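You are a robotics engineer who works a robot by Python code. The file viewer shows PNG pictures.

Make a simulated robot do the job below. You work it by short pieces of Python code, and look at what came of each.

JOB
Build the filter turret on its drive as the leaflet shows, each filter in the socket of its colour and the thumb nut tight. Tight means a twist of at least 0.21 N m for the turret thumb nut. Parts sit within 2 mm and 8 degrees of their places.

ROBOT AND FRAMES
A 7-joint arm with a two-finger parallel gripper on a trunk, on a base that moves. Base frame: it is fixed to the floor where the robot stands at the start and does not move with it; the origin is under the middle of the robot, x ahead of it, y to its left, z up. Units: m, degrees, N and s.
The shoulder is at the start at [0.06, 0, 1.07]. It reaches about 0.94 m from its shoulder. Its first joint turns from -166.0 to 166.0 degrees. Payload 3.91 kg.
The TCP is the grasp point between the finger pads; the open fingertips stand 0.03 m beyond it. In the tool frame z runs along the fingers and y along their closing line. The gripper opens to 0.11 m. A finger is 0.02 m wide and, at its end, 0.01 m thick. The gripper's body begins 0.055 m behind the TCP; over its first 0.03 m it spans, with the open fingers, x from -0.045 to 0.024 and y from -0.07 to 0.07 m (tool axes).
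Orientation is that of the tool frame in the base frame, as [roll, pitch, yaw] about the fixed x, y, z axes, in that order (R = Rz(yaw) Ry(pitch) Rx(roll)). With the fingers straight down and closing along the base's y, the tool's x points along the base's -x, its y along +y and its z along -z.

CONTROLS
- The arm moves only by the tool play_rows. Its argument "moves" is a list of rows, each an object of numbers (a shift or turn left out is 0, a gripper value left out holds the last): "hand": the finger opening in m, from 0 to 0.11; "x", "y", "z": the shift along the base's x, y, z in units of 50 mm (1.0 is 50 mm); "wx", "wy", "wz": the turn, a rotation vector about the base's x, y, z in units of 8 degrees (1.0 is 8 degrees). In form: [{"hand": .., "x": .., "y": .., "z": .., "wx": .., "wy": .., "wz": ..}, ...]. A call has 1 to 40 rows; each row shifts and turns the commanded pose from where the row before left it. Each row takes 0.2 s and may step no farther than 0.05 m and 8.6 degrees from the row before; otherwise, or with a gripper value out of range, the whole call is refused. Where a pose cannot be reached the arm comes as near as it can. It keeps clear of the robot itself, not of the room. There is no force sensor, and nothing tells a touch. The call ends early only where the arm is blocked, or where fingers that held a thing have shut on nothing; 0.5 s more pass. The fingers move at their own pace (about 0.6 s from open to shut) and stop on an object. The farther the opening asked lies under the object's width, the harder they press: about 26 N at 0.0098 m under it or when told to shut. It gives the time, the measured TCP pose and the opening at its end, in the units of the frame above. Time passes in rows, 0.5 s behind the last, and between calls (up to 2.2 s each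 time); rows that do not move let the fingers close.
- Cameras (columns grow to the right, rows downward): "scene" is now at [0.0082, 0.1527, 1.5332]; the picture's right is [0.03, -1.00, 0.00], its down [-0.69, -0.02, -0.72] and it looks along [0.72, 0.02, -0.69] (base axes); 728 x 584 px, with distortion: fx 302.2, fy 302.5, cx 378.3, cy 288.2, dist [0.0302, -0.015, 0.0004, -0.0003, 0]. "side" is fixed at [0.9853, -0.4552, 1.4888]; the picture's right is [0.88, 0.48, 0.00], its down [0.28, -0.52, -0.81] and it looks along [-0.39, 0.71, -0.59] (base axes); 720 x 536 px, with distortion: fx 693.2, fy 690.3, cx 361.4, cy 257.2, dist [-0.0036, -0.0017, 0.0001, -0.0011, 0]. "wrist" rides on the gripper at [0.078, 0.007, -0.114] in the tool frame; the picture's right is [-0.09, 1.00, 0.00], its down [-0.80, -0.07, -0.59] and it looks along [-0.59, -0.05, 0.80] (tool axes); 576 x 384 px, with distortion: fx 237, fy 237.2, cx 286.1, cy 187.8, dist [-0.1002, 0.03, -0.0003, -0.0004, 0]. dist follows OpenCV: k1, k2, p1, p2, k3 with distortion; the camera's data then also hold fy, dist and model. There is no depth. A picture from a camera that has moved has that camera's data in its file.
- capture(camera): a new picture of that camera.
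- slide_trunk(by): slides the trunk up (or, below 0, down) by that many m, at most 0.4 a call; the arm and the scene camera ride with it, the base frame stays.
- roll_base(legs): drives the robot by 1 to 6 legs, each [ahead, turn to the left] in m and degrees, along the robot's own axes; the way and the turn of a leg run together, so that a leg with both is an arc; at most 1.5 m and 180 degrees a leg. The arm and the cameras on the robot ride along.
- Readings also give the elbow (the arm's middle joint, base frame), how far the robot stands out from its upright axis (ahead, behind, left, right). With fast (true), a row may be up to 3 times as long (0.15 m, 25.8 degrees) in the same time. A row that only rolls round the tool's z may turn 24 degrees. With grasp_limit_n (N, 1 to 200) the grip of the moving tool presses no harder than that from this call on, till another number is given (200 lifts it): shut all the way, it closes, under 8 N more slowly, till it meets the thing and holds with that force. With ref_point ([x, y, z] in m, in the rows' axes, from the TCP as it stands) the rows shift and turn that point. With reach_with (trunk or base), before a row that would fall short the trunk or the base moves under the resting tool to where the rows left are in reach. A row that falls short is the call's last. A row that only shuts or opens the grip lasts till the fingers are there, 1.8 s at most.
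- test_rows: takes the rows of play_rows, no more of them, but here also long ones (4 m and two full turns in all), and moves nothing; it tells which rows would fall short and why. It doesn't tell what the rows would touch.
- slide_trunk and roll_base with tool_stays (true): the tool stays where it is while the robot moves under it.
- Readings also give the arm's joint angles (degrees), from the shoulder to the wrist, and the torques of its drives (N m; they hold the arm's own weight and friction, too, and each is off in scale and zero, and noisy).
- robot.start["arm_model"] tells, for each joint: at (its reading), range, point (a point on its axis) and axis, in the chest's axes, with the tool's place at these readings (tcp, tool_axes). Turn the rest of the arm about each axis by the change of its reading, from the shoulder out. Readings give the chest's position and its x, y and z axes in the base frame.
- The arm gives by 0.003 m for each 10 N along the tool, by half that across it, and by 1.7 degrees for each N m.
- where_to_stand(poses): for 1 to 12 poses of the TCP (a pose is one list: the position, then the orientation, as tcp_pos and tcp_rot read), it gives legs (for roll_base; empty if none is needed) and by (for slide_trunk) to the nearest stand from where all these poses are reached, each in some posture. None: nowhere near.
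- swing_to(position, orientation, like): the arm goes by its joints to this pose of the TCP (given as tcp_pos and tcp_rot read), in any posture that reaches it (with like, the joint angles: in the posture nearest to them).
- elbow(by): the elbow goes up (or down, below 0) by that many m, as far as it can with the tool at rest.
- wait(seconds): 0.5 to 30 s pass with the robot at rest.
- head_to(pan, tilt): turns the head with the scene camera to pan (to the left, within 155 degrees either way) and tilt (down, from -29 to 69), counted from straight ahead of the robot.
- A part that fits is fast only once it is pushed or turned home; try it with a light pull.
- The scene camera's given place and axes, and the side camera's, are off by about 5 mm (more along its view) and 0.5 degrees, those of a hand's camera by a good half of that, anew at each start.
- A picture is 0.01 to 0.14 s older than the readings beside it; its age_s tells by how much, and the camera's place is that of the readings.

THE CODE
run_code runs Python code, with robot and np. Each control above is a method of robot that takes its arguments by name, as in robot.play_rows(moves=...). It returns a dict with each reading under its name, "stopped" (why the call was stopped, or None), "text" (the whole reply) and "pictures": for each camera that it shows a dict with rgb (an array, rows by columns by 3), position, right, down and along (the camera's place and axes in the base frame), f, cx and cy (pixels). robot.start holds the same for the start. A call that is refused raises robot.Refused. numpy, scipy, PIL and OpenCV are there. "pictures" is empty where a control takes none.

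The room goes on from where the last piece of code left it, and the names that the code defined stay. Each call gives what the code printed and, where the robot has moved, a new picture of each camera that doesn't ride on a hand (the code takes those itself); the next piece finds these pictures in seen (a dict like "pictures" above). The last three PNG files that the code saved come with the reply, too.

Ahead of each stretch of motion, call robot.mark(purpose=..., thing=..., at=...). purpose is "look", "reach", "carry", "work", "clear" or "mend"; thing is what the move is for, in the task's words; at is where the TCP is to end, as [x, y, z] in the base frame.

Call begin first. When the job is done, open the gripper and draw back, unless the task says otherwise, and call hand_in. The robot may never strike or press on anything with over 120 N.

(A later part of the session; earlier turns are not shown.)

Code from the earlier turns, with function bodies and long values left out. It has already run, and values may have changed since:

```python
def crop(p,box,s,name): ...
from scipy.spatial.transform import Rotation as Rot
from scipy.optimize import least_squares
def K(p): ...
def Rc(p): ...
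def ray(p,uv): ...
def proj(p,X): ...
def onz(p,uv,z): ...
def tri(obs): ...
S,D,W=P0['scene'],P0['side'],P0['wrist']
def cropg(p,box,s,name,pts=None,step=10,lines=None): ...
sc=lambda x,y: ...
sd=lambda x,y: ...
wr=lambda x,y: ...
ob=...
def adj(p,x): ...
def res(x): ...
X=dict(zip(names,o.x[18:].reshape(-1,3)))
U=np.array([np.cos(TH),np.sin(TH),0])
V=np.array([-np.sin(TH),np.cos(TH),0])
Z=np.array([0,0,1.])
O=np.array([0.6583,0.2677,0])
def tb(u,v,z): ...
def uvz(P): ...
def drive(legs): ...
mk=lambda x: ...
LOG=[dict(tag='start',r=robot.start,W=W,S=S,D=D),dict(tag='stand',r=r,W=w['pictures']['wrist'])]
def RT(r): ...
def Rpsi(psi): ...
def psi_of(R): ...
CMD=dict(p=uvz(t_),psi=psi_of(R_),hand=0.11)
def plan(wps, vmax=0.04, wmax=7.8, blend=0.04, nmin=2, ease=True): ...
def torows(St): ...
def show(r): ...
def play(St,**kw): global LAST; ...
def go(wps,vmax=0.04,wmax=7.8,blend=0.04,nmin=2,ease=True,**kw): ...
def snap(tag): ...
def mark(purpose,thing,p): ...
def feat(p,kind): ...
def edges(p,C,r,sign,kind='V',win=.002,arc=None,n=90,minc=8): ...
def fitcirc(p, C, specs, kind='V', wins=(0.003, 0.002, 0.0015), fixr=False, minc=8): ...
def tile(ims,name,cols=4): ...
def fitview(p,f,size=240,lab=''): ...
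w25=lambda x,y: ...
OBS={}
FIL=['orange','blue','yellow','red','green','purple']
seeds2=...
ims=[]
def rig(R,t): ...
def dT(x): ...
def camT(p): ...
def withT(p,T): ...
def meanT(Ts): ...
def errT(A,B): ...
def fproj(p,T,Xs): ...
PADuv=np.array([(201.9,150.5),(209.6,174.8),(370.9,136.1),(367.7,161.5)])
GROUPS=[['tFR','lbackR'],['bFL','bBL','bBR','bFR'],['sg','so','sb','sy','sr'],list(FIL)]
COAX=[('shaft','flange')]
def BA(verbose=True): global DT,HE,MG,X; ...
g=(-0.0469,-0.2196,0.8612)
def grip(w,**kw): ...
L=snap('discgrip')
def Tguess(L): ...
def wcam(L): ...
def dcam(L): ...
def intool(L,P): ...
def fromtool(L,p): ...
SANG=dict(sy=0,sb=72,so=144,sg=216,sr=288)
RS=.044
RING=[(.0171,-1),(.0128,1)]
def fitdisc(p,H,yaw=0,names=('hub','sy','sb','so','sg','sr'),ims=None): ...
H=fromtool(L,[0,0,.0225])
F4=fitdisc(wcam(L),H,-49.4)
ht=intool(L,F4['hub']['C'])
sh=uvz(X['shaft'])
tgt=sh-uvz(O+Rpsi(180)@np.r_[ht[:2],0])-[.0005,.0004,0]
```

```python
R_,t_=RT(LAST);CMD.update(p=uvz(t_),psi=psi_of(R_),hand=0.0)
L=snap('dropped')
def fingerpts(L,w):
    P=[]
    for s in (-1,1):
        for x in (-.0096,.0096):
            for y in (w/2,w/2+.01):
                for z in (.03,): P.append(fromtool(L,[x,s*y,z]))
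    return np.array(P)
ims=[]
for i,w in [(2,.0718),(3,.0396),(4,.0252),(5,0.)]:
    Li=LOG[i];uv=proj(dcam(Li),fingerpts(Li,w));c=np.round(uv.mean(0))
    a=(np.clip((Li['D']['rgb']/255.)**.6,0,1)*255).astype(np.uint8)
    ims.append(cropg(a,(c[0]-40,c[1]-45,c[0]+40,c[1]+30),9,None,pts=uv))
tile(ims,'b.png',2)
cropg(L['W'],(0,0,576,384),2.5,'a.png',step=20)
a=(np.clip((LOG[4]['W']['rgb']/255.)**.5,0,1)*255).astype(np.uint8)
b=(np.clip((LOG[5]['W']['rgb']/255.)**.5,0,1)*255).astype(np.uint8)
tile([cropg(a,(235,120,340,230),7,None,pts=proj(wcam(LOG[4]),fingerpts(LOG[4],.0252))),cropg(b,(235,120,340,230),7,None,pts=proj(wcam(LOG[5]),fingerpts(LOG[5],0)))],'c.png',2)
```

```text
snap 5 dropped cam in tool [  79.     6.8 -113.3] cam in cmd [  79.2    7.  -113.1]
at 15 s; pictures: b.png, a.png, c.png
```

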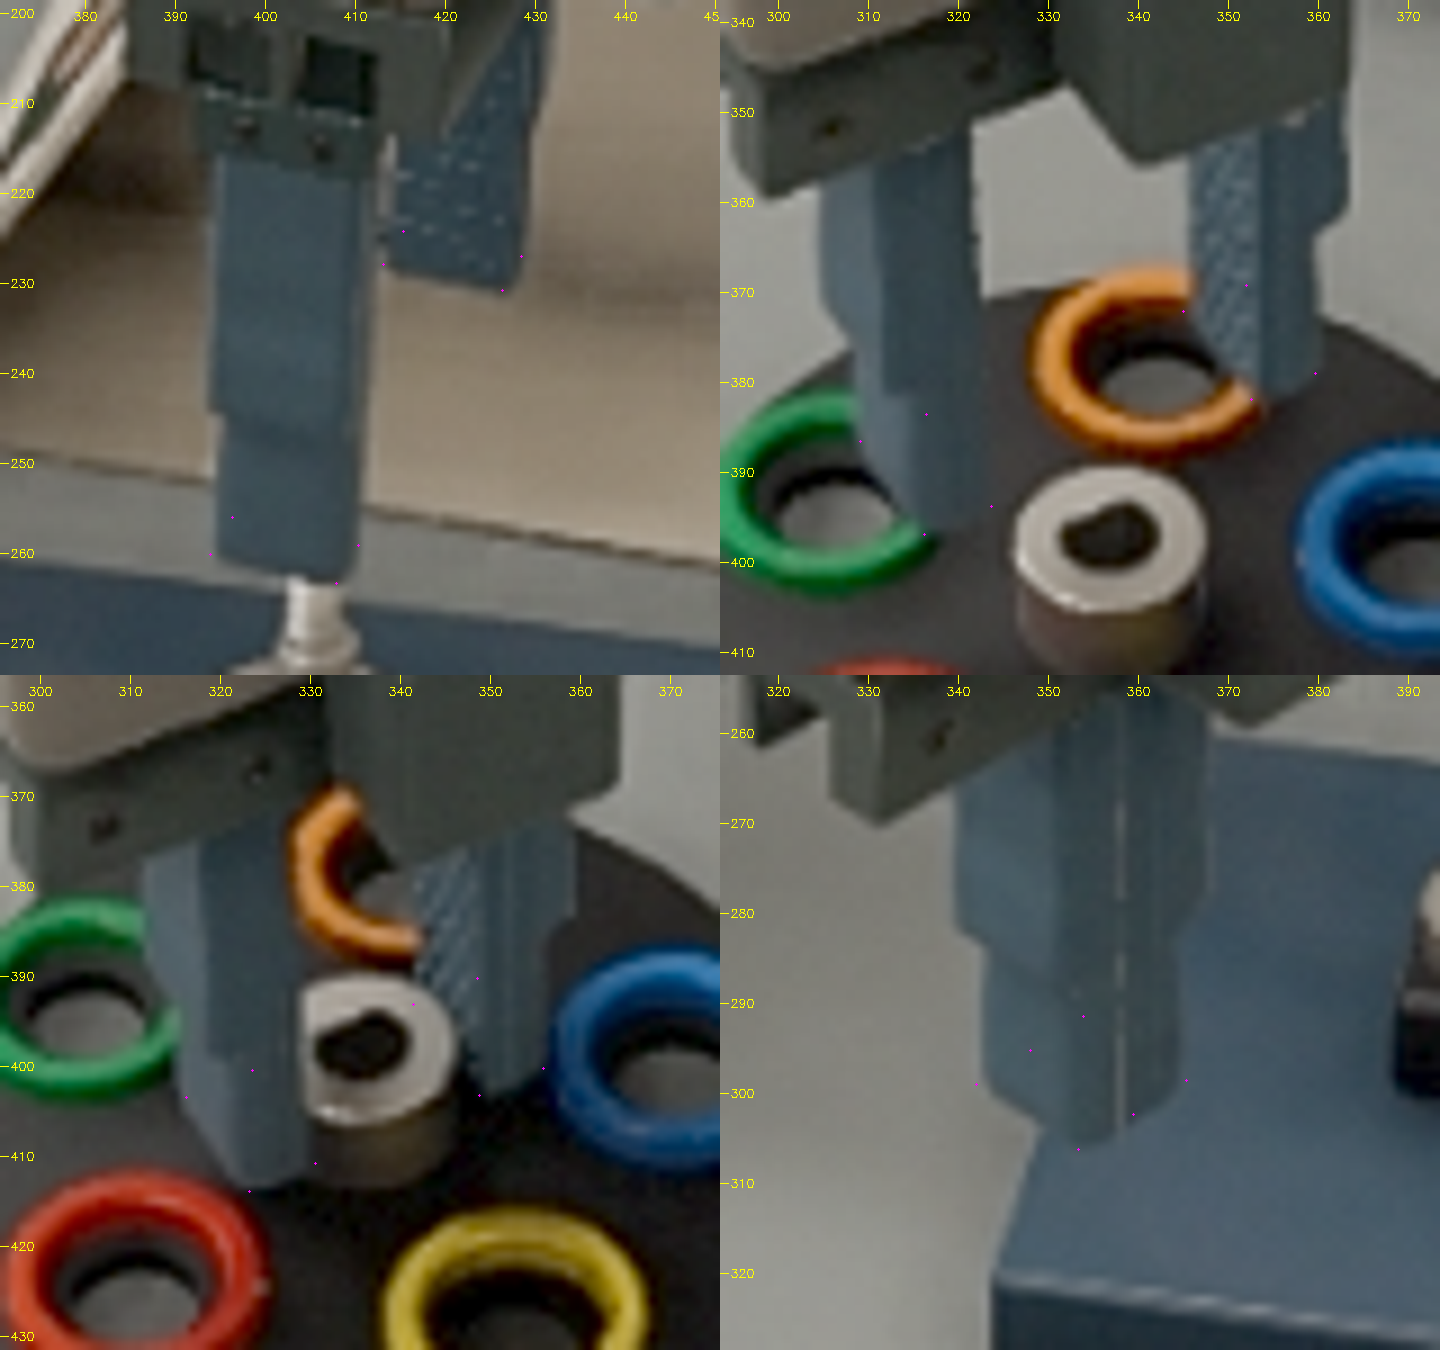

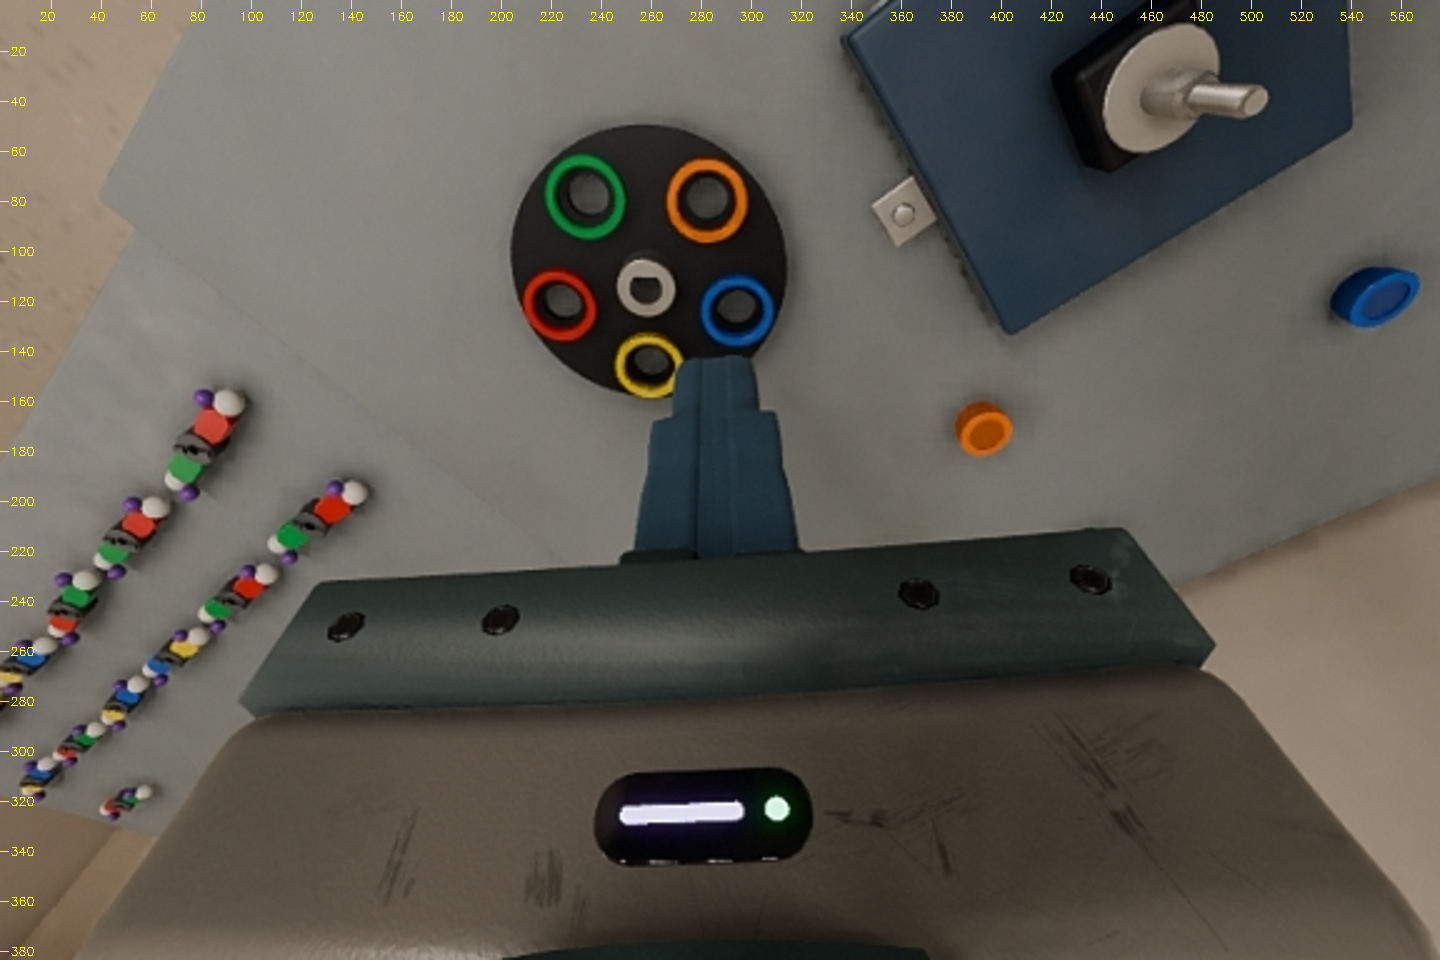

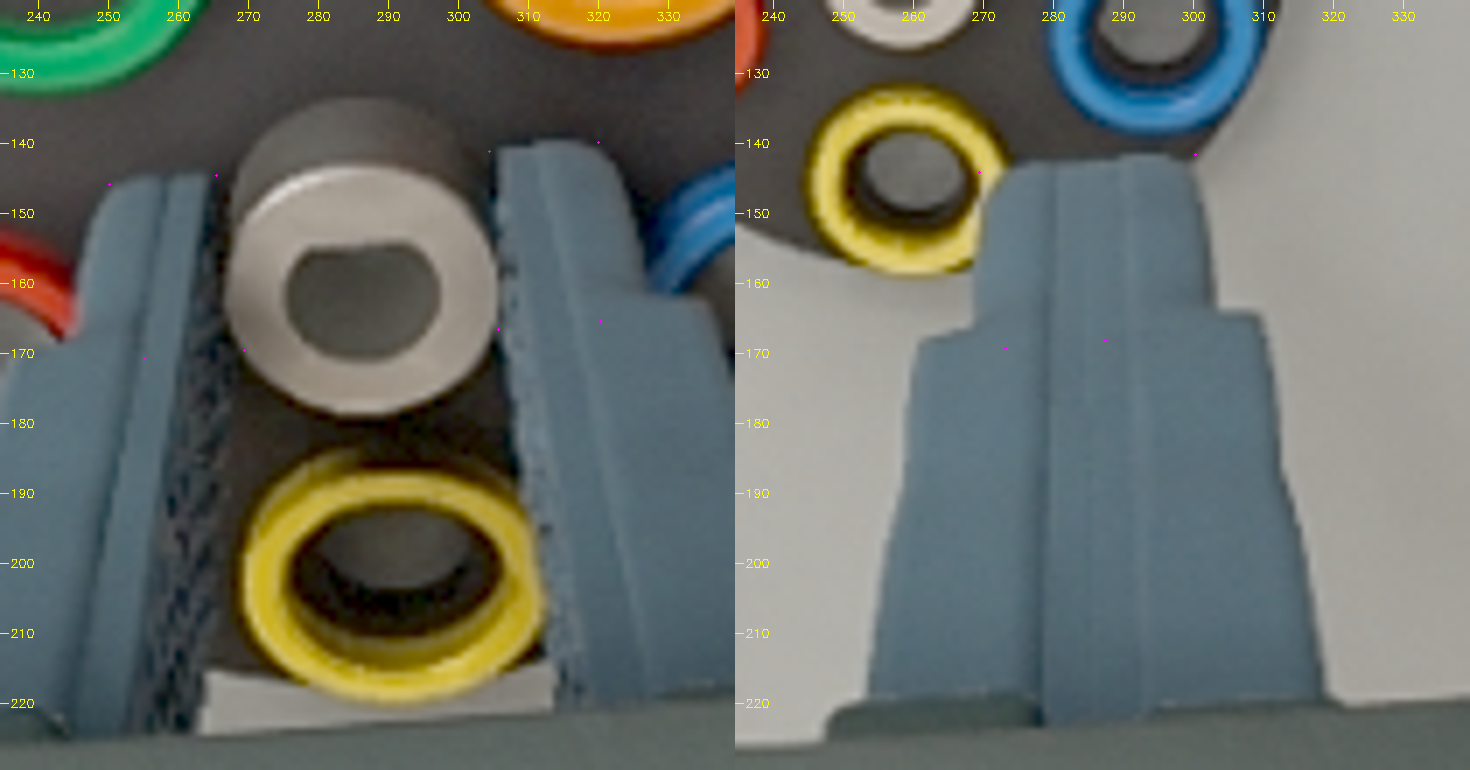

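```python
def padlines(L,w):
    return np.array([fromtool(L,[x,s*w/2,z]) for s in (-1,1) for x in (.0096,-.0096) for z in np.arange(.03,-.04,-.005)])
ims=[]
for i,w in [(3,.0404),(4,.026)]:
    a=(np.clip((LOG[i]['W']['rgb']/160.)**.55,0,1)*255).astype(np.uint8)
    ims.append(cropg(a,(215,130,365,232),9,None,pts=proj(wcam(LOG[i]),padlines(LOG[i],w))))
tile(ims,'a.png',1)
p=wcam(L);H=onz(p,w25(646,288),X['hub'][2])
F5=fitdisc(p,H,-41);G5=fitdisc(dcam(L),H,-41)
def discyaw(F):
    ns=[n for n in F if n!='hub'];P=np.array([uvz(F[n]['C'])[:2] for n in ns]);P=P[:,0]+1j*P[:,1];Q=RS*np.exp(1j*np.radians([SANG[n] for n in ns]))
    a=((P-P.mean())*np.conj(Q-Q.mean())).sum()/(abs(Q-Q.mean())**2).sum();c=P.mean()-a*Q.mean()
    return np.degrees(np.angle(a)),abs(a),np.array([c.real,c.imag])*1e3
print(discyaw(F5),discyaw(G5))
```

```text
hub [ -43.4 -199.1  838.5] d [-0.06 -0.24] [12.93] 90 0.14 [257.9  114.99]
   sy [ -10.6 -227.9  829.2] d [-0.46 -0.12] [17.1 12.8] 157 0.25 [259.3  146.43]
   sb [  -6.2 -176.3  829.2] d [-0.63 -0.09] [17.1 12.8] 178 0.22 [294.33 124.42]
   so [ -53.6 -156.2  829.2] d [-0.4  -0.18] [17.1 12.8] 180 0.17 [282.26  80.31]
   sg [ -87.4 -195.4  829.2] d [-0.31 -0.31] [17.1 12.8] 180 0.2 [233.56  78.73]
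   sr [ -60.7 -239.5  829.2] d [-0.22 -0.11] [17.1 12.8] 180 0.24 [223.38 122.19]
   hub [ -43.8 -198.8  838.5] d [-0.48  0.15] [13.] 90 0.17 [341.85 386.3 ]
   sy [ -10.5 -227.6  829.2] d [-0.43  0.17] [17.1 12.8] 176 0.25 [363.3  412.62]
   sb [  -6.3 -176.2  829.2] d [-0.7   0.07] [17.1 12.8] 174 0.27 [374.46 382.89]
   so [ -53.7 -155.9  829.2] d [-0.5   0.13] [17.1 12.8] 175 0.25 [341.81 366.55]
   sg [ -87.6 -194.9  829.2] d [-0.47  0.14] [17.1 12.8] 169 0.19 [309.13 384.16]
   sr [ -60.9 -239.1  829.2] d [-0.41  0.27] [17.1 12.8] 179 0.22 [320.94 413.44]
(np.float64(-40.87733140108136), np.float64(0.997831433320715), array([ -43.7053, -199.0672])) (np.float64(-40.965637846937724), np.float64(0.9982796534724029), array([ -43.8052, -198.7502]))
at 15 s; pictures: a.png
```

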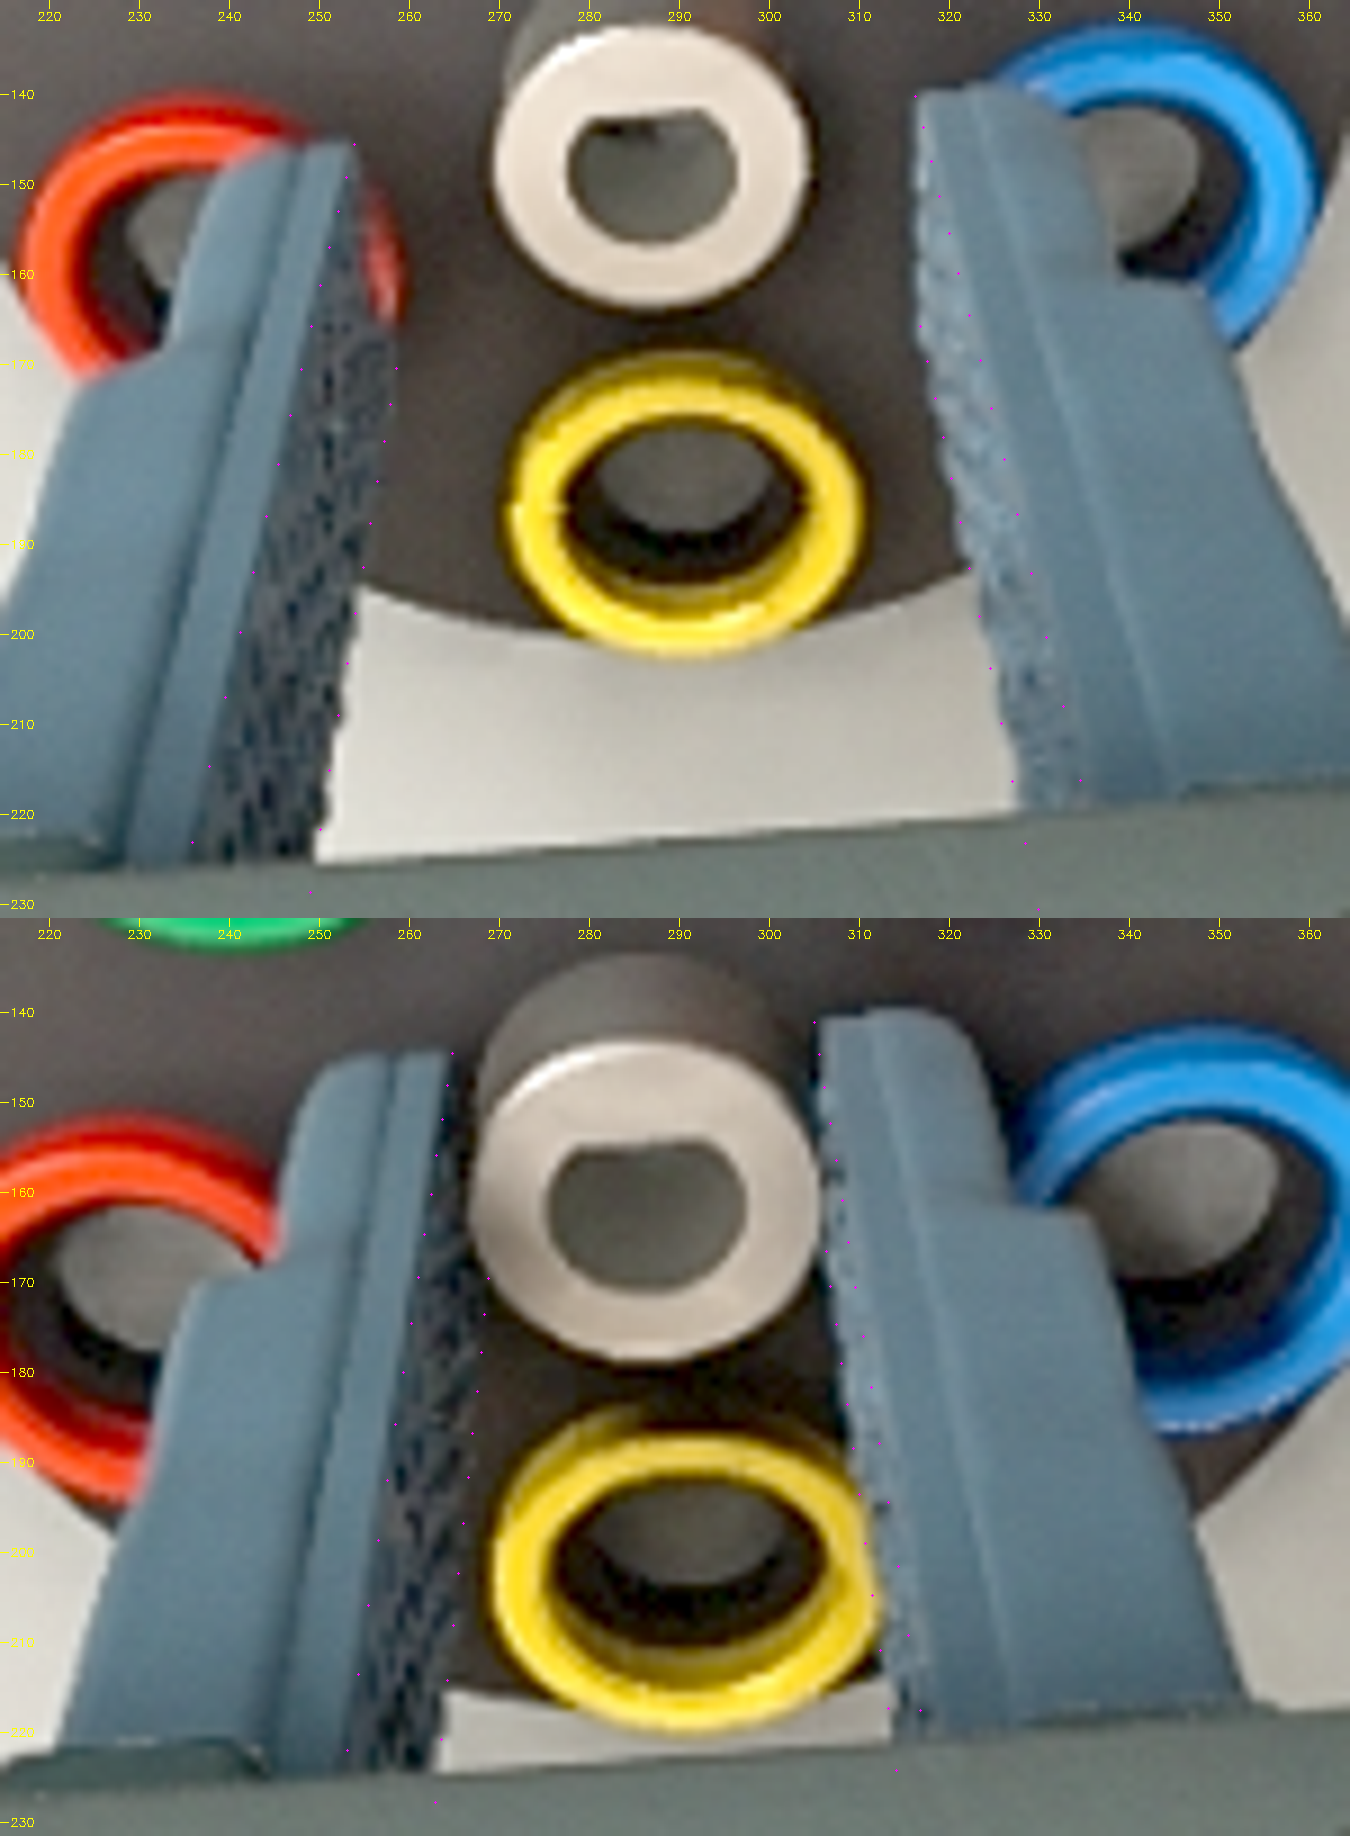

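```python
def circ(C,r,n=60):
    a=np.linspace(0,2*np.pi,n,endpoint=False);return np.array(C)+r*np.c_[np.cos(a),np.sin(a),0*a]
def gam(p,g=.55,top=200.): return (np.clip((p['rgb']/top)**g,0,1)*255).astype(np.uint8)
p4=wcam(LOG[4]);Hc=F4['hub']['C']
for h in [.012,.013,.014,.015,.016]: print(h,proj(p4,circ(Hc-h*Z,.013,360))[:,1].min())
H5=tb(-.04375,-.1989,.8385)
for z in [.822,.824,.826]:
    for nm,p,Hh in [('W2',wcam(LOG[2]),X['hub']),('W3',wcam(LOG[3]),X['hub']),('W5',wcam(LOG[5]),H5),('D',dcam(LOG[5]),H5)]:
        C=Hh.copy();C[2]=z
        E=edges(p,C,.064,1,'Y',.004,lambda a:abs(a)>100,n=180);rr=np.linalg.norm(onz(p,E,z)-C,axis=1)
        C[2]=z-.005
        E=edges(p,C,.064,1,'Y',.005,lambda a:abs(a)<40,n=180);r2=np.linalg.norm(onz(p,E,C[2])-C,axis=1)
        print(z,nm,'far',np.round(np.percentile(rr,[15,50])*1e3,2),'near at z',C[2].round(4),np.round(np.median(r2)*1e3,2))
p=dcam(LOG[5]);cropg(gam(p,.5,150.),(285,350,400,445),12,'a.png',pts=proj(p,np.r_[circ(H5,.013),circ(H5-.014*Z,.013),circ(H5-.014*Z,.064)]))
cropg(gam(LOG[2]['W'],.5,150.),(40,25,175,155),9,'b.png')
```

```text
0.012 135.09933503297503
0.013 134.46596832489
0.014 133.83932059111518
0.015 133.21928787919833
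0.016 132.6057683142541
0.822 W2 far [62.61 65.  ] near at z 0.817 62.83
0.822 W3 far [62.03 64.93] near at z 0.817 63.67
0.822 W5 far [64.27 65.07] near at z 0.817 63.33
0.822 D far [63.47 65.2 ] near at z 0.817 62.17
0.824 W2 far [61.23 63.73] near at z 0.819 63.83
0.824 W3 far [63.32 63.6 ] near at z 0.819 63.67
0.824 W5 far [63.77 64.  ] near at z 0.819 63.5
0.824 D far [63.47 63.73] near at z 0.819 63.67
0.826 W2 far [61.6  62.27] near at z 0.821 64.83
0.826 W3 far [61.87 62.4 ] near at z 0.821 63.83
0.826 W5 far [62.8  63.07] near at z 0.821 63.67
0.826 D far [61.73 62.27] near at z 0.821 65.17
at 15 s; pictures: a.png, b.png
```

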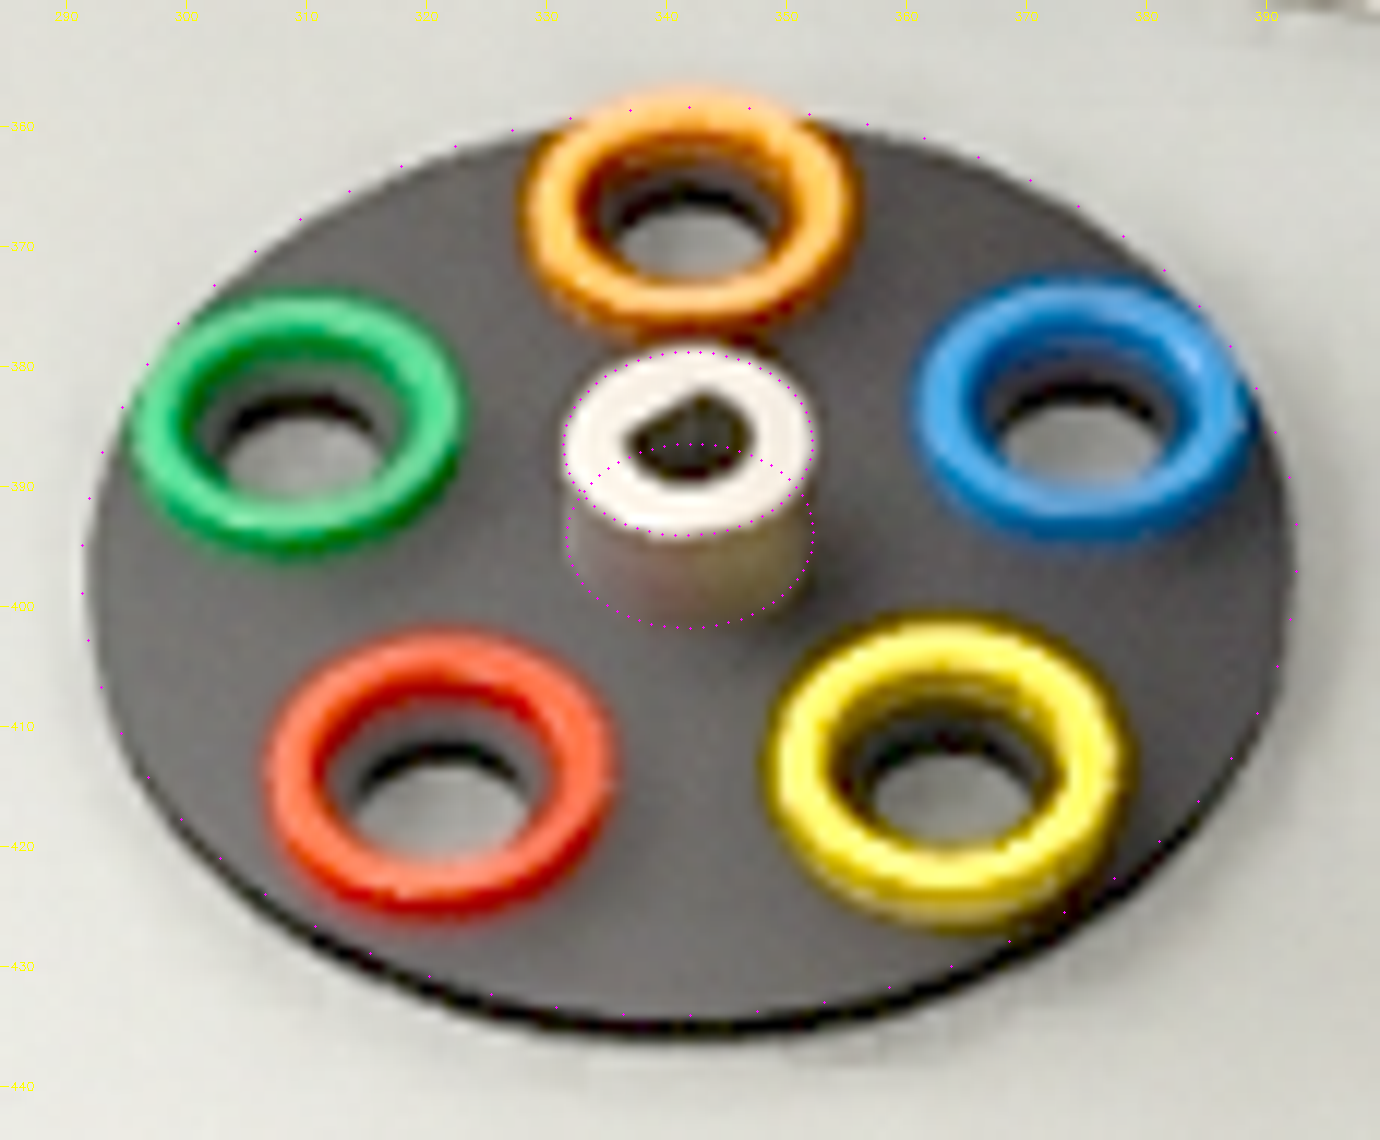

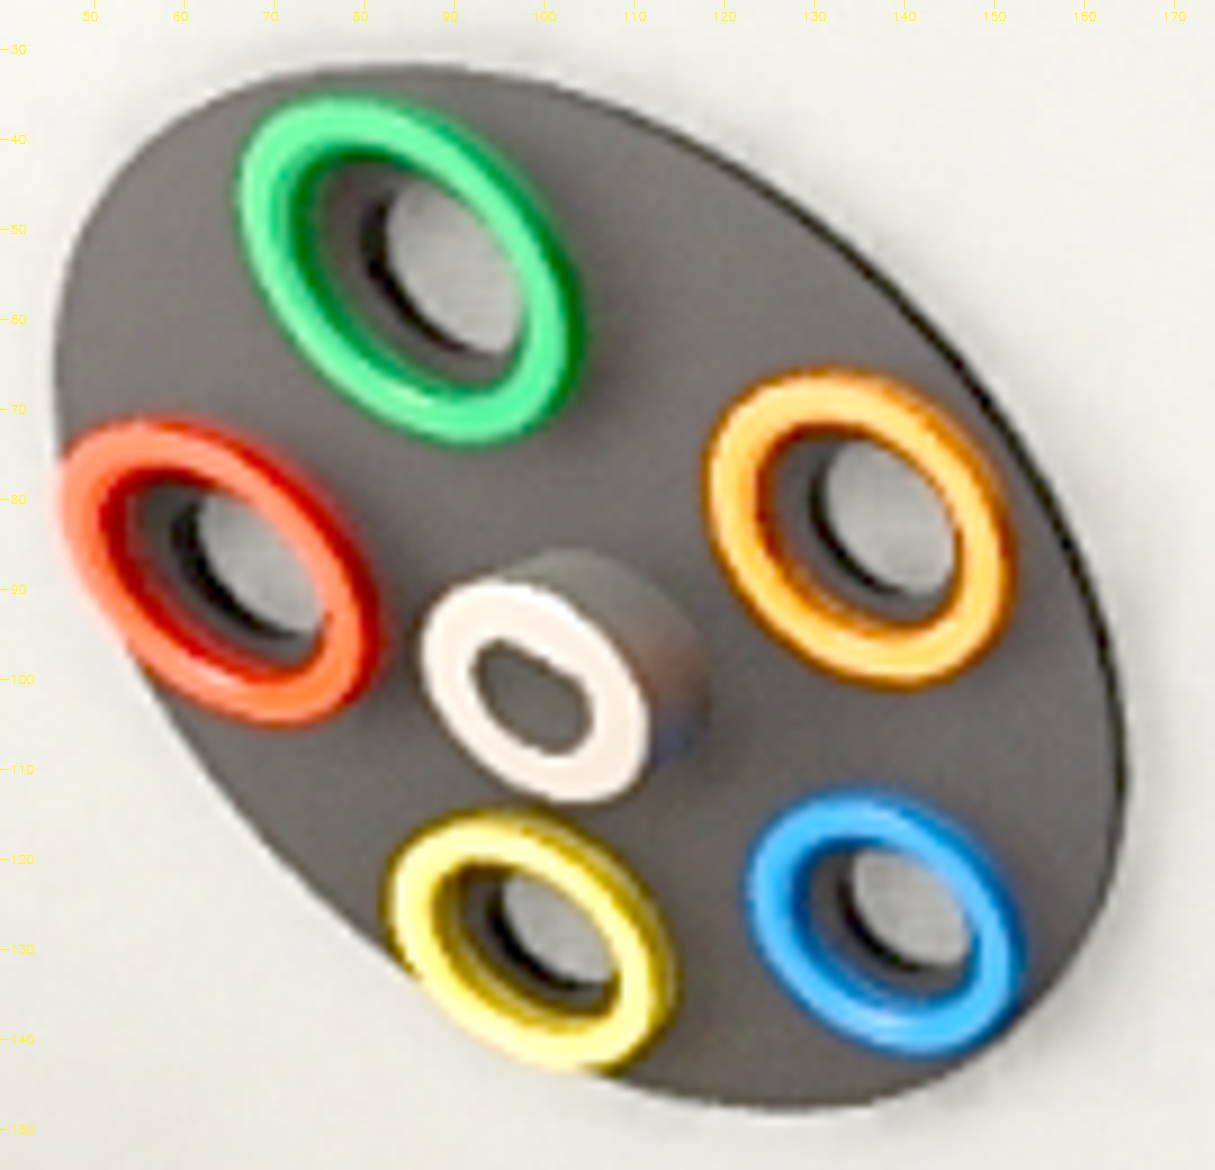

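```python
def plan(wps,vmax=0.04,wmax=7.8,blend=0.04,nmin=2,ease=True):
    A=np.array([list(CMD['p'])+[CMD['psi'],0]]+[list(w[:4])+[k+1] for k,w in enumerate(wps)],float)
    hands=[CMD['hand']]+[w[4] for w in wps]; vm=np.array([vmax]+[w[5] if len(w)>5 else vmax for w in wps])
    pts=[A[0]]
    for i in range(1,len(A)-1):
        l0=np.linalg.norm(A[i,:3]-A[i-1,:3]);l1=np.linalg.norm(A[i+1,:3]-A[i,:3])
        a=A[i]+(A[i-1]-A[i])*min(.5,blend/max(l0,1e-6));b=A[i]+(A[i+1]-A[i])*min(.5,blend/max(l1,1e-6))
        for s in np.linspace(0,1,15): pts.append((1-s)**2*a+2*s*(1-s)*A[i]+s*s*b)
    pts.append(A[-1]);pts=np.array(pts);d=np.diff(pts,axis=0)
    seg=np.clip(np.ceil((pts[1:,4]+pts[:-1,4])/2).astype(int),1,len(wps))
    c=np.r_[0,np.cumsum(np.maximum(np.linalg.norm(d[:,:3],axis=1)/vm[seg],np.abs(d[:,3])/wmax)+1e-9)]
    n=nmin;e0,e1=(2.5,3.) if ease is True else (ease if ease else (1,1))
    while True:
        w=np.minimum(1,np.minimum(np.arange(1,n+1)/e0,np.arange(n,0,-1)/e1))
        if w.sum()>=c[-1]-1e-6:break
        n+=1
    s=np.r_[0,np.cumsum(w)]/w.sum()*c[-1]
    St=np.stack([np.interp(s,c,pts[:,k]) for k in range(5)],1)
    St[:,4]=[hands[int(np.clip(np.ceil(k-1e-9),0,len(wps)))] for k in St[:,4]]
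    return St
OBS['W',5]={};OBS['D',5]={}
for n in F5:
    X[n+'5']=F5[n]['C'].copy();OBS['W',5][n+'5']=(F5[n]['uv'],.2);OBS['D',5][n+'5']=(G5[n]['uv'],.2)
GROUPS[2]+=[n+'5' for n in SANG];GROUPS.append(['hub','hub5'])
p=wcam(LOG[5])
OBS['W',5]['flange']=(fitcirc(p,X['flange'],[(.019,-1)])['uv'],.25)
for n in ['orange','blue']: OBS['W',5][n]=(fitcirc(p,X[n],[(.0141,-1)],kind='C',minc=3)['uv'],.35)
OBS['W',5]['shaft']=(np.array(w25(1255,100)),.5);OBS['W',5]['bBR']=(np.array(w25(1012,336)),.6);OBS['W',5]['bBL']=(np.array(w25(1353,126)),.6)
for n in FIL:
    if n in OBS['W',1]: OBS['W',1][n]=(OBS['W',1][n][0],.8)
BA()
h=uvz(X['hub5'])
mark('mend','turret disc',(h[0],h[1],0.8555))
r=go([(h[0],h[1],0.93,139,0.038),(h[0],h[1],0.88,139,0.038)],vmax=.03)
L=snap('predisc2')
F6=fitdisc(wcam(L),X['hub5'],-41,names=('hub','sy','so','sg'));print('in tool',intool(L,F6['hub']['C'])*1e3)
cropg(L['W'],(170,30,410,240),4,'a.png')
```

```text
cost 31.4 HE [  77.0413    6.5909 -109.0249] corr [-0.8512  0.3529  4.6265 -0.2639  0.0132  0.3198] +- [0.2978 0.3239 0.9045 0.1024 0.0929 0.0761] 
 D [1.3298 6.2579 2.404  0.1376 0.1224 0.0266] pad [-0.444   0.2857]
{('W', 0): 0.71, ('D', 0): 0.44, ('W', 1): 0.4, ('W', 2): 0.29, ('W', 3): 0.17, ('W', 5): 0.3, ('D', 5): 0.23, 'pad': 0.57, 'pri': 0.91, ('T', 0): 0.43, ('T', 1): 0.49, ('T', 2): 0.82, ('T', 3): 0.47, ('T', 5): 0.56, 'g': 0.17, 'weak': 0.01}
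0 start true-read [-0.08  0.79 -0.19  0.    0.07  0.11] true-cam [-0.03  2.15  0.36  0.01 -0.05  0.03] true-cmd 
1 stand true-read [-0.01  0.6   0.    0.07 -0.07 -0.01] true-cam [ 0.6   0.17  0.38  0.08  0.   -0.  ] true-cmd 
2 shaft true-read [-0.07 -0.06 -0.05 -0.04 -0.06 -0.08] true-cam [-0.71 -1.54 -0.21 -0.07  0.08  0.08] true-cmd [ 0.2  0.3 -2.4]
3 predisc true-read [-0.17  0.16 -0.21  0.05  0.04  0.04] true-cam [ 0.52 -0.23  0.49 -0.1  -0.04 -0.02] true-cmd [ 1.3  1.9 -0.6]
5 dropped true-read [ 0.31 -0.39  0.14 -0.02  0.02  0.08] true-cam [-0.51  0.58 -0.59  0.02  0.01 -0.1 ] true-cmd [ 0.2 -0.5  0.1]
bBL [ 79.2  69.4 839. ] [0.85 0.75 1.25]
bBR [ 79.3 -77.8 839. ] [0.86 0.6  1.25]
bFL [-67.9  68.6 839. ] [1.   1.12 1.26]
bFR [-68.2 -77.9 839. ] [0.68 0.58 1.25]
blue [181.   80.8 832.5] [0.96 0.85 1.21]
flange [  5.6  -4.4 867.5] [0.62 0.39 1.14]
green [266.3 -91.1 832.5] [1.11 1.09 1.21]
hub [ -45.8 -218.   838.3] [0.61 0.48 1.12]
hub5 [ -43.6 -198.8  838.4] [0.62 0.49 1.13]
lTR [  53.6  119.8 1083.2] [0.84 0.99 1.45]
lbackR [ 95.  118.8 818. ] [1.   1.07 1.57]
nut [293.6 276.1 832.5] [1.48 1.94 1.72]
orange [ 129.9 -110.6  832.6] [0.85 0.52 1.19]
purple [298.5 387.6 832.5] [1.47 1.99 1.21]
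red [180.3 292.  832.5] [1.11 1.31 1.21]
ret [197.8 188.4 830.9] [1.13 1.15 1.57]
sb [  -5.4 -201.1  828.9] [0.65 0.47 1.13]
sb5 [  -6.3 -176.1  828.9] [0.65 0.47 1.13]
sg [ -88.6 -207.8  828.9] [0.57 0.48 1.13]
sg5 [ -87.6 -195.   829. ] [0.59 0.5  1.14]
shaft [  5.5  -4.4 910.5] [0.62 0.4  1.11]
so [ -49.3 -174.2  828.9] [0.58 0.42 1.13]
so5 [ -53.7 -155.9  828.9] [0.6  0.45 1.14]
sr [ -68.8 -255.4  829. ] [0.62 0.55 1.13]
sr5 [ -60.9 -239.2  828.9] [0.64 0.56 1.13]
sy [ -17.4 -251.3  828.9] [0.67 0.53 1.12]
sy5 [ -10.6 -227.6  828.9] [0.68 0.53 1.13]
tFR [-234.3 -369.7  817.9] [1.22 1.1  1.57]
yellow [ 195.6 -209.6  832.5] [1.04 0.97 1.21]
t 17.1 stop None | cmd [ -43.6 -198.8  880. ] 139.0 | meas-cmd [ 0.1 -1.5 -0.5] psi 139.1 tilt [ 0.09 -0.21] open 0.0382
   q [39.5, 43.7, -6.9, 119.8, 16.4, 17.2, -19.7] tau [-0.79, -17.3, -0.37, -3.77, 0.01, -0.03, 0.01] trunk 0.005 elbow [-0.122 -0.084  1.411]
snap 6 predisc2 cam in tool [  78.6    5.9 -113.3] cam in cmd [  77.9    4.9 -112.5]
   hub [ -43.2 -199.1  838.4] d [ 0.46 -0.29] [12.94] 90 0.17 [288.63 146.08]
   sy [ -10.3 -227.7  829.1] d [0.13 0.01] [17.1 12.8] 171 0.27 [292.91 187.56]
   so [ -53.2 -156.6  829.1] d [ 0.28 -0.65] [17.1 12.8] 177 0.28 [322.87  87.55]
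   sg [ -86.9 -195.3  829.1] d [ 0.58 -0.26] [17.1 12.8] 170 0.32 [244.91  94.86]
in tool [ 1.2834  1.8819 41.4634]
at 17 s; pictures: scene, side, a.png
```

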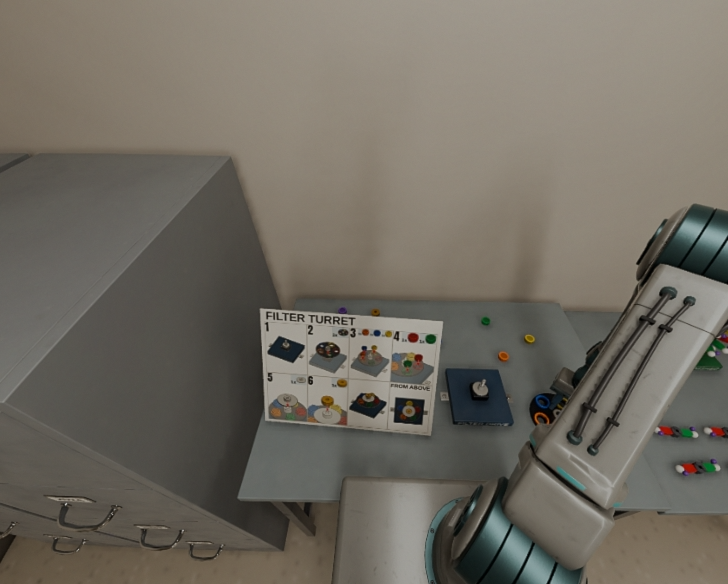

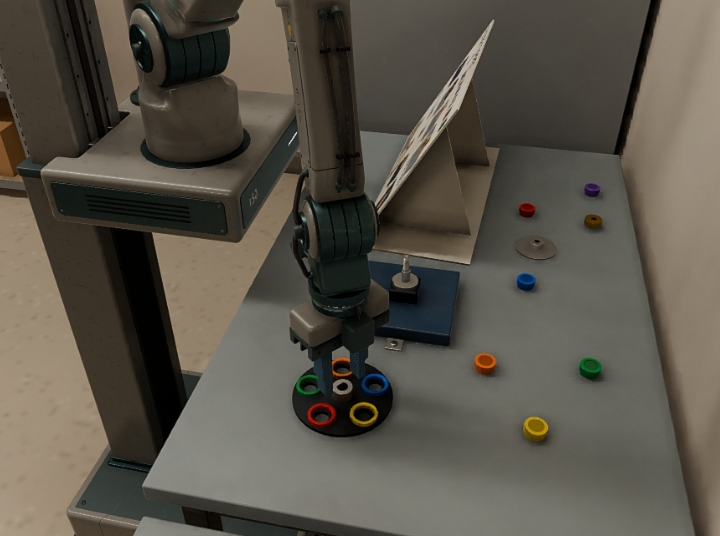

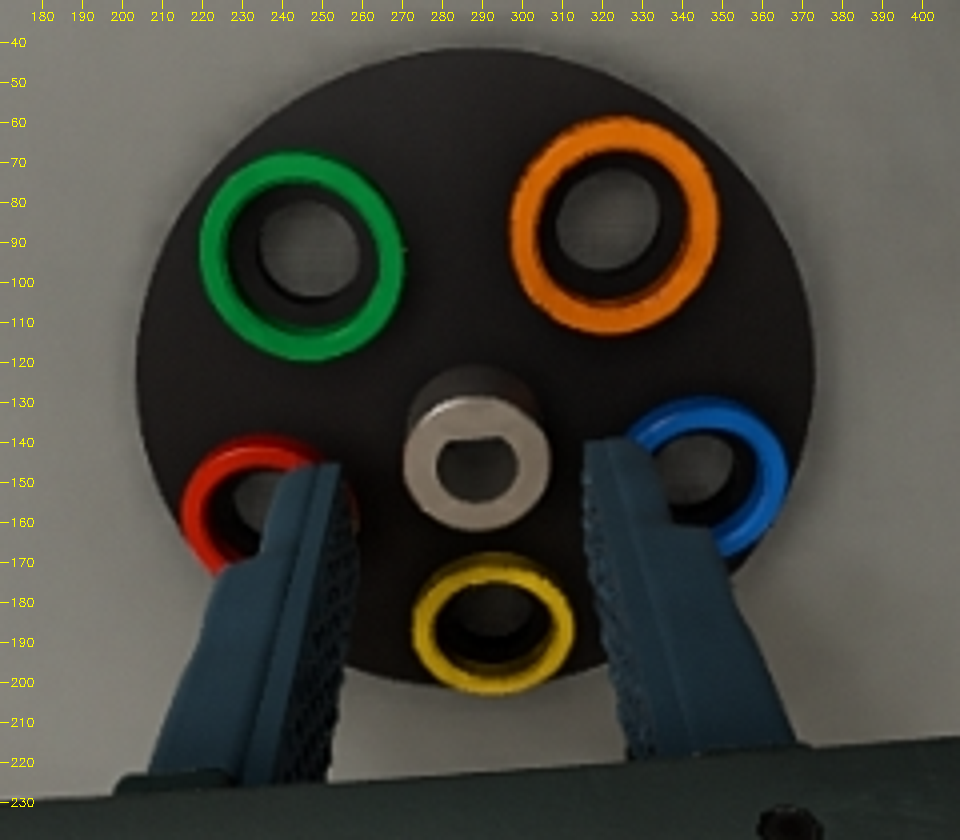

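```python
def locate(L,obs,quiet=False):
    # obs: list of (X, uv, sigma)
    Tr=rig(*RT(L['r']));Tc=camT(L['W'])@np.linalg.inv(MG);s=np.r_[[.0006]*3,[np.radians(.1)]*3]
    P=np.array([o[0] for o in obs]);uv=np.array([o[1] for o in obs]);sg=np.array([o[2] for o in obs])[:,None]
    def f(x):
        T=Tr@dT(x);return np.r_[((fproj(L['W'],T@HE,P)-uv)/sg).ravel(),errT(T,Tr)/s,errT(T,Tc)/s/1.3]
    o=least_squares(f,np.zeros(6),x_scale=.001,loss='soft_l1',f_scale=2);L['T']=Tr@dT(o.x)
    if not quiet: print('located: true-cmd',np.round((uvz(L['T'][:3,3])-L['cmd']['p'])*1e3,2),'true-read',np.round((uvz(L['T'][:3,3])-uvz(Tr[:3,3]))*1e3,2),'psi',round(psi_of(L['T']),2),'rms',np.round(np.sqrt(np.mean(o.fun[:-12]**2)),2))
    return uvz(L['T'][:3,3])-L['cmd']['p']
OBS['W',6]={n+'5':(F6[n]['uv'],.25) for n in F6}
off=locate(L,[(X[n+'5'],F6[n]['uv'],.25) for n in F6])
g=h-off*[.8,.9,1];g[2]=0.8556-off[2];print(g)
r=go([(g[0],g[1],0.8645,139,0.038,.01),(*g,139,0.028,.003)],blend=.003)
r=grip(0.0)
L=snap('discgrip2')
H=fromtool(L,[0,0,.017]);H[2]=X['hub'][2]
F7=fitdisc(wcam(L),H,-41,names=('hub','so','sg'));print('in tool',intool(L,F7['hub']['C'])*1e3)
cropg(L['W'],(170,30,410,240),4,'a.png')
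cropg(gam(L['D']),(280,320,410,450),6,'b.png')
```

```text
located: true-cmd [-0.52 -1.95  0.26] true-read [-0.65 -0.48  0.76] psi 139.07 rms 0.61
[-0.0432 -0.1971  0.8553]
t 18.8 stop None | cmd [ -43.2 -197.1  855.3] 139.0 | meas-cmd [-1.3  0.4  0.4] psi 139.1 tilt [ 0.09 -0.21] open 0.0281
   q [40.3, 47.2, -5.5, 119.2, 16.9, 14.1, -20.0] tau [-1.08, -17.82, -0.01, -3.47, -0.05, 0.09, 0.01] trunk 0.005 elbow [-0.115 -0.096  1.393]
t 19.4 stop None | cmd [ -43.2 -197.1  855.3] 139.0 | meas-cmd [-1.3  0.5  0.4] psi 139.1 tilt [ 0.09 -0.21] open 0.0254
   q [40.2, 47.2, -5.5, 119.2, 16.9, 14.1, -20.0] tau [-1.15, -18.24, -0.48, -3.48, -0.09, -0.04, 0.04] trunk 0.005 elbow [-0.115 -0.096  1.393]
snap 7 discgrip2 cam in tool [  77.9    6.5 -112.9] cam in cmd [  79.6    6.1 -113. ]
   hub [ -43.2 -198.1  838.3] d [ 0.78 -0.61] [12.98] 73 0.28 [286.5  167.01]
   so [ -53.3 -155.3  829. ] d [ 0.56 -0.6 ] [17.1 12.8] 176 0.21 [325.76 101.78]
   sg [ -87.1 -194.3  829. ] d [ 0.7  -0.61] [17.1 12.8] 172 0.29 [236.46 110.17]
in tool [-0.9856  0.0527 17.5303]
at 19 s; pictures: scene, side, a.png, b.png
```

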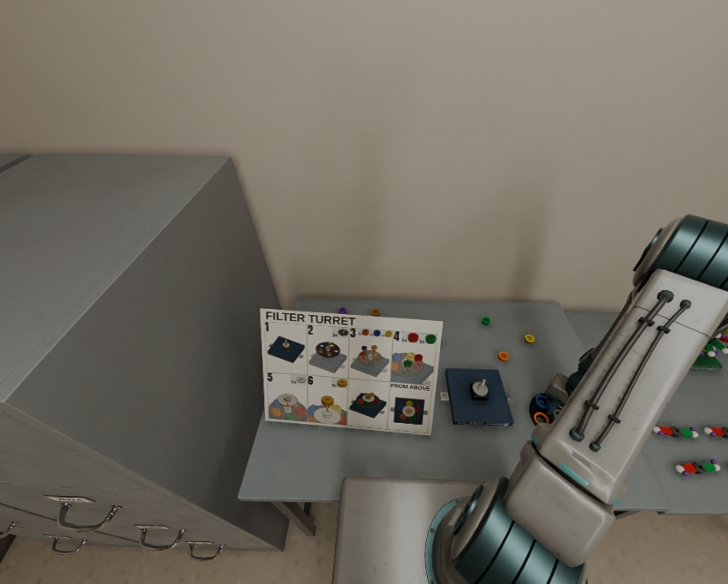

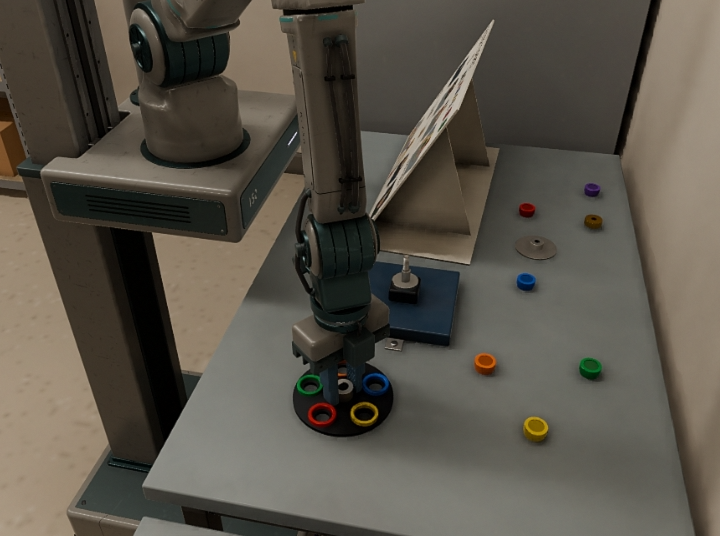

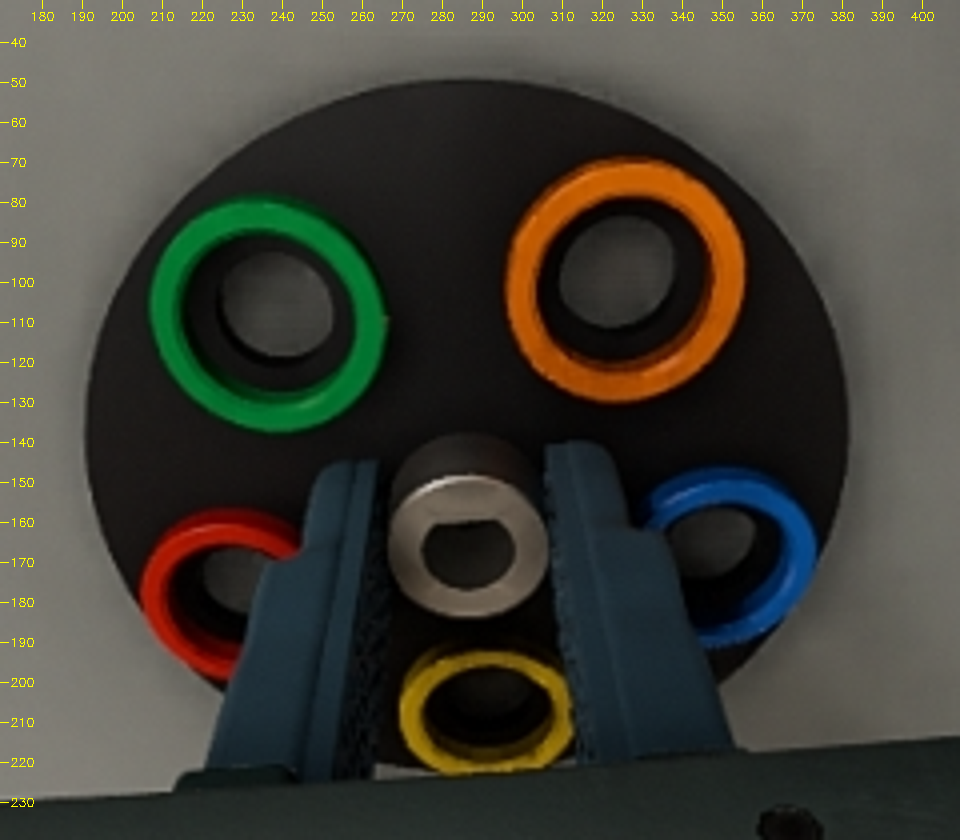

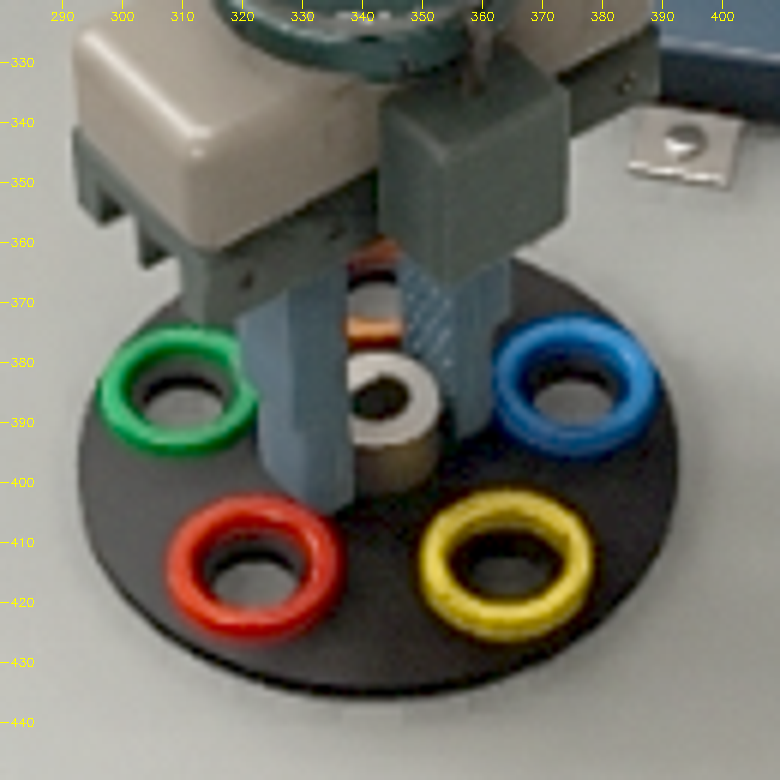

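```python
mark('carry','turret disc',(sh[0],sh[1],0.905))
r=go([(g[0],g[1],g[2]+.02,139,0)],vmax=.008)
L=snap('lift')
def heldisc(L,ht,yaw=None,names=('hub','so','sg'),ims=None):
    if yaw is None: yaw=psi_of(Tguess(L))-180
    return fitdisc(wcam(L),fromtool(L,ht),yaw,names=names,ims=ims)
ht=intool(LOG[7],F7['hub']['C'])
F8=heldisc(L,ht)
cropg(L['W'],(170,30,410,240),4,'a.png')
```

```text
t 20.7 stop None | cmd [ -43.2 -197.1  875.3] 139.0 | meas-cmd [ 0.2 -0.   1.4] psi 139.1 tilt [ 0.09 -0.21] open 0.0254
   q [39.5, 44.1, -6.5, 120.1, 16.4, 16.4, -19.5] tau [-0.53, -18.57, -0.26, -3.79, -0.09, -0.02, -0.07] trunk 0.005 elbow [-0.119 -0.083  1.409]
snap 8 lift cam in tool [  79.8    5.3 -112.7] cam in cmd [  80.     5.5 -113.8]
   hub [ -42.9 -198.6  859.2] d [-0.01 -0.02] [12.97] 72 0.27 [286.47 167.02]
   so [ -53.1 -155.7  849.9] d [-0.17  0.02] [17.1 12.8] 175 0.2 [325.73 101.76]
   sg [ -86.8 -194.8  849.9] d [-0.1   0.02] [17.1 12.8] 173 0.26 [236.4 110.2]
at 21 s; pictures: scene, side, a.png
```

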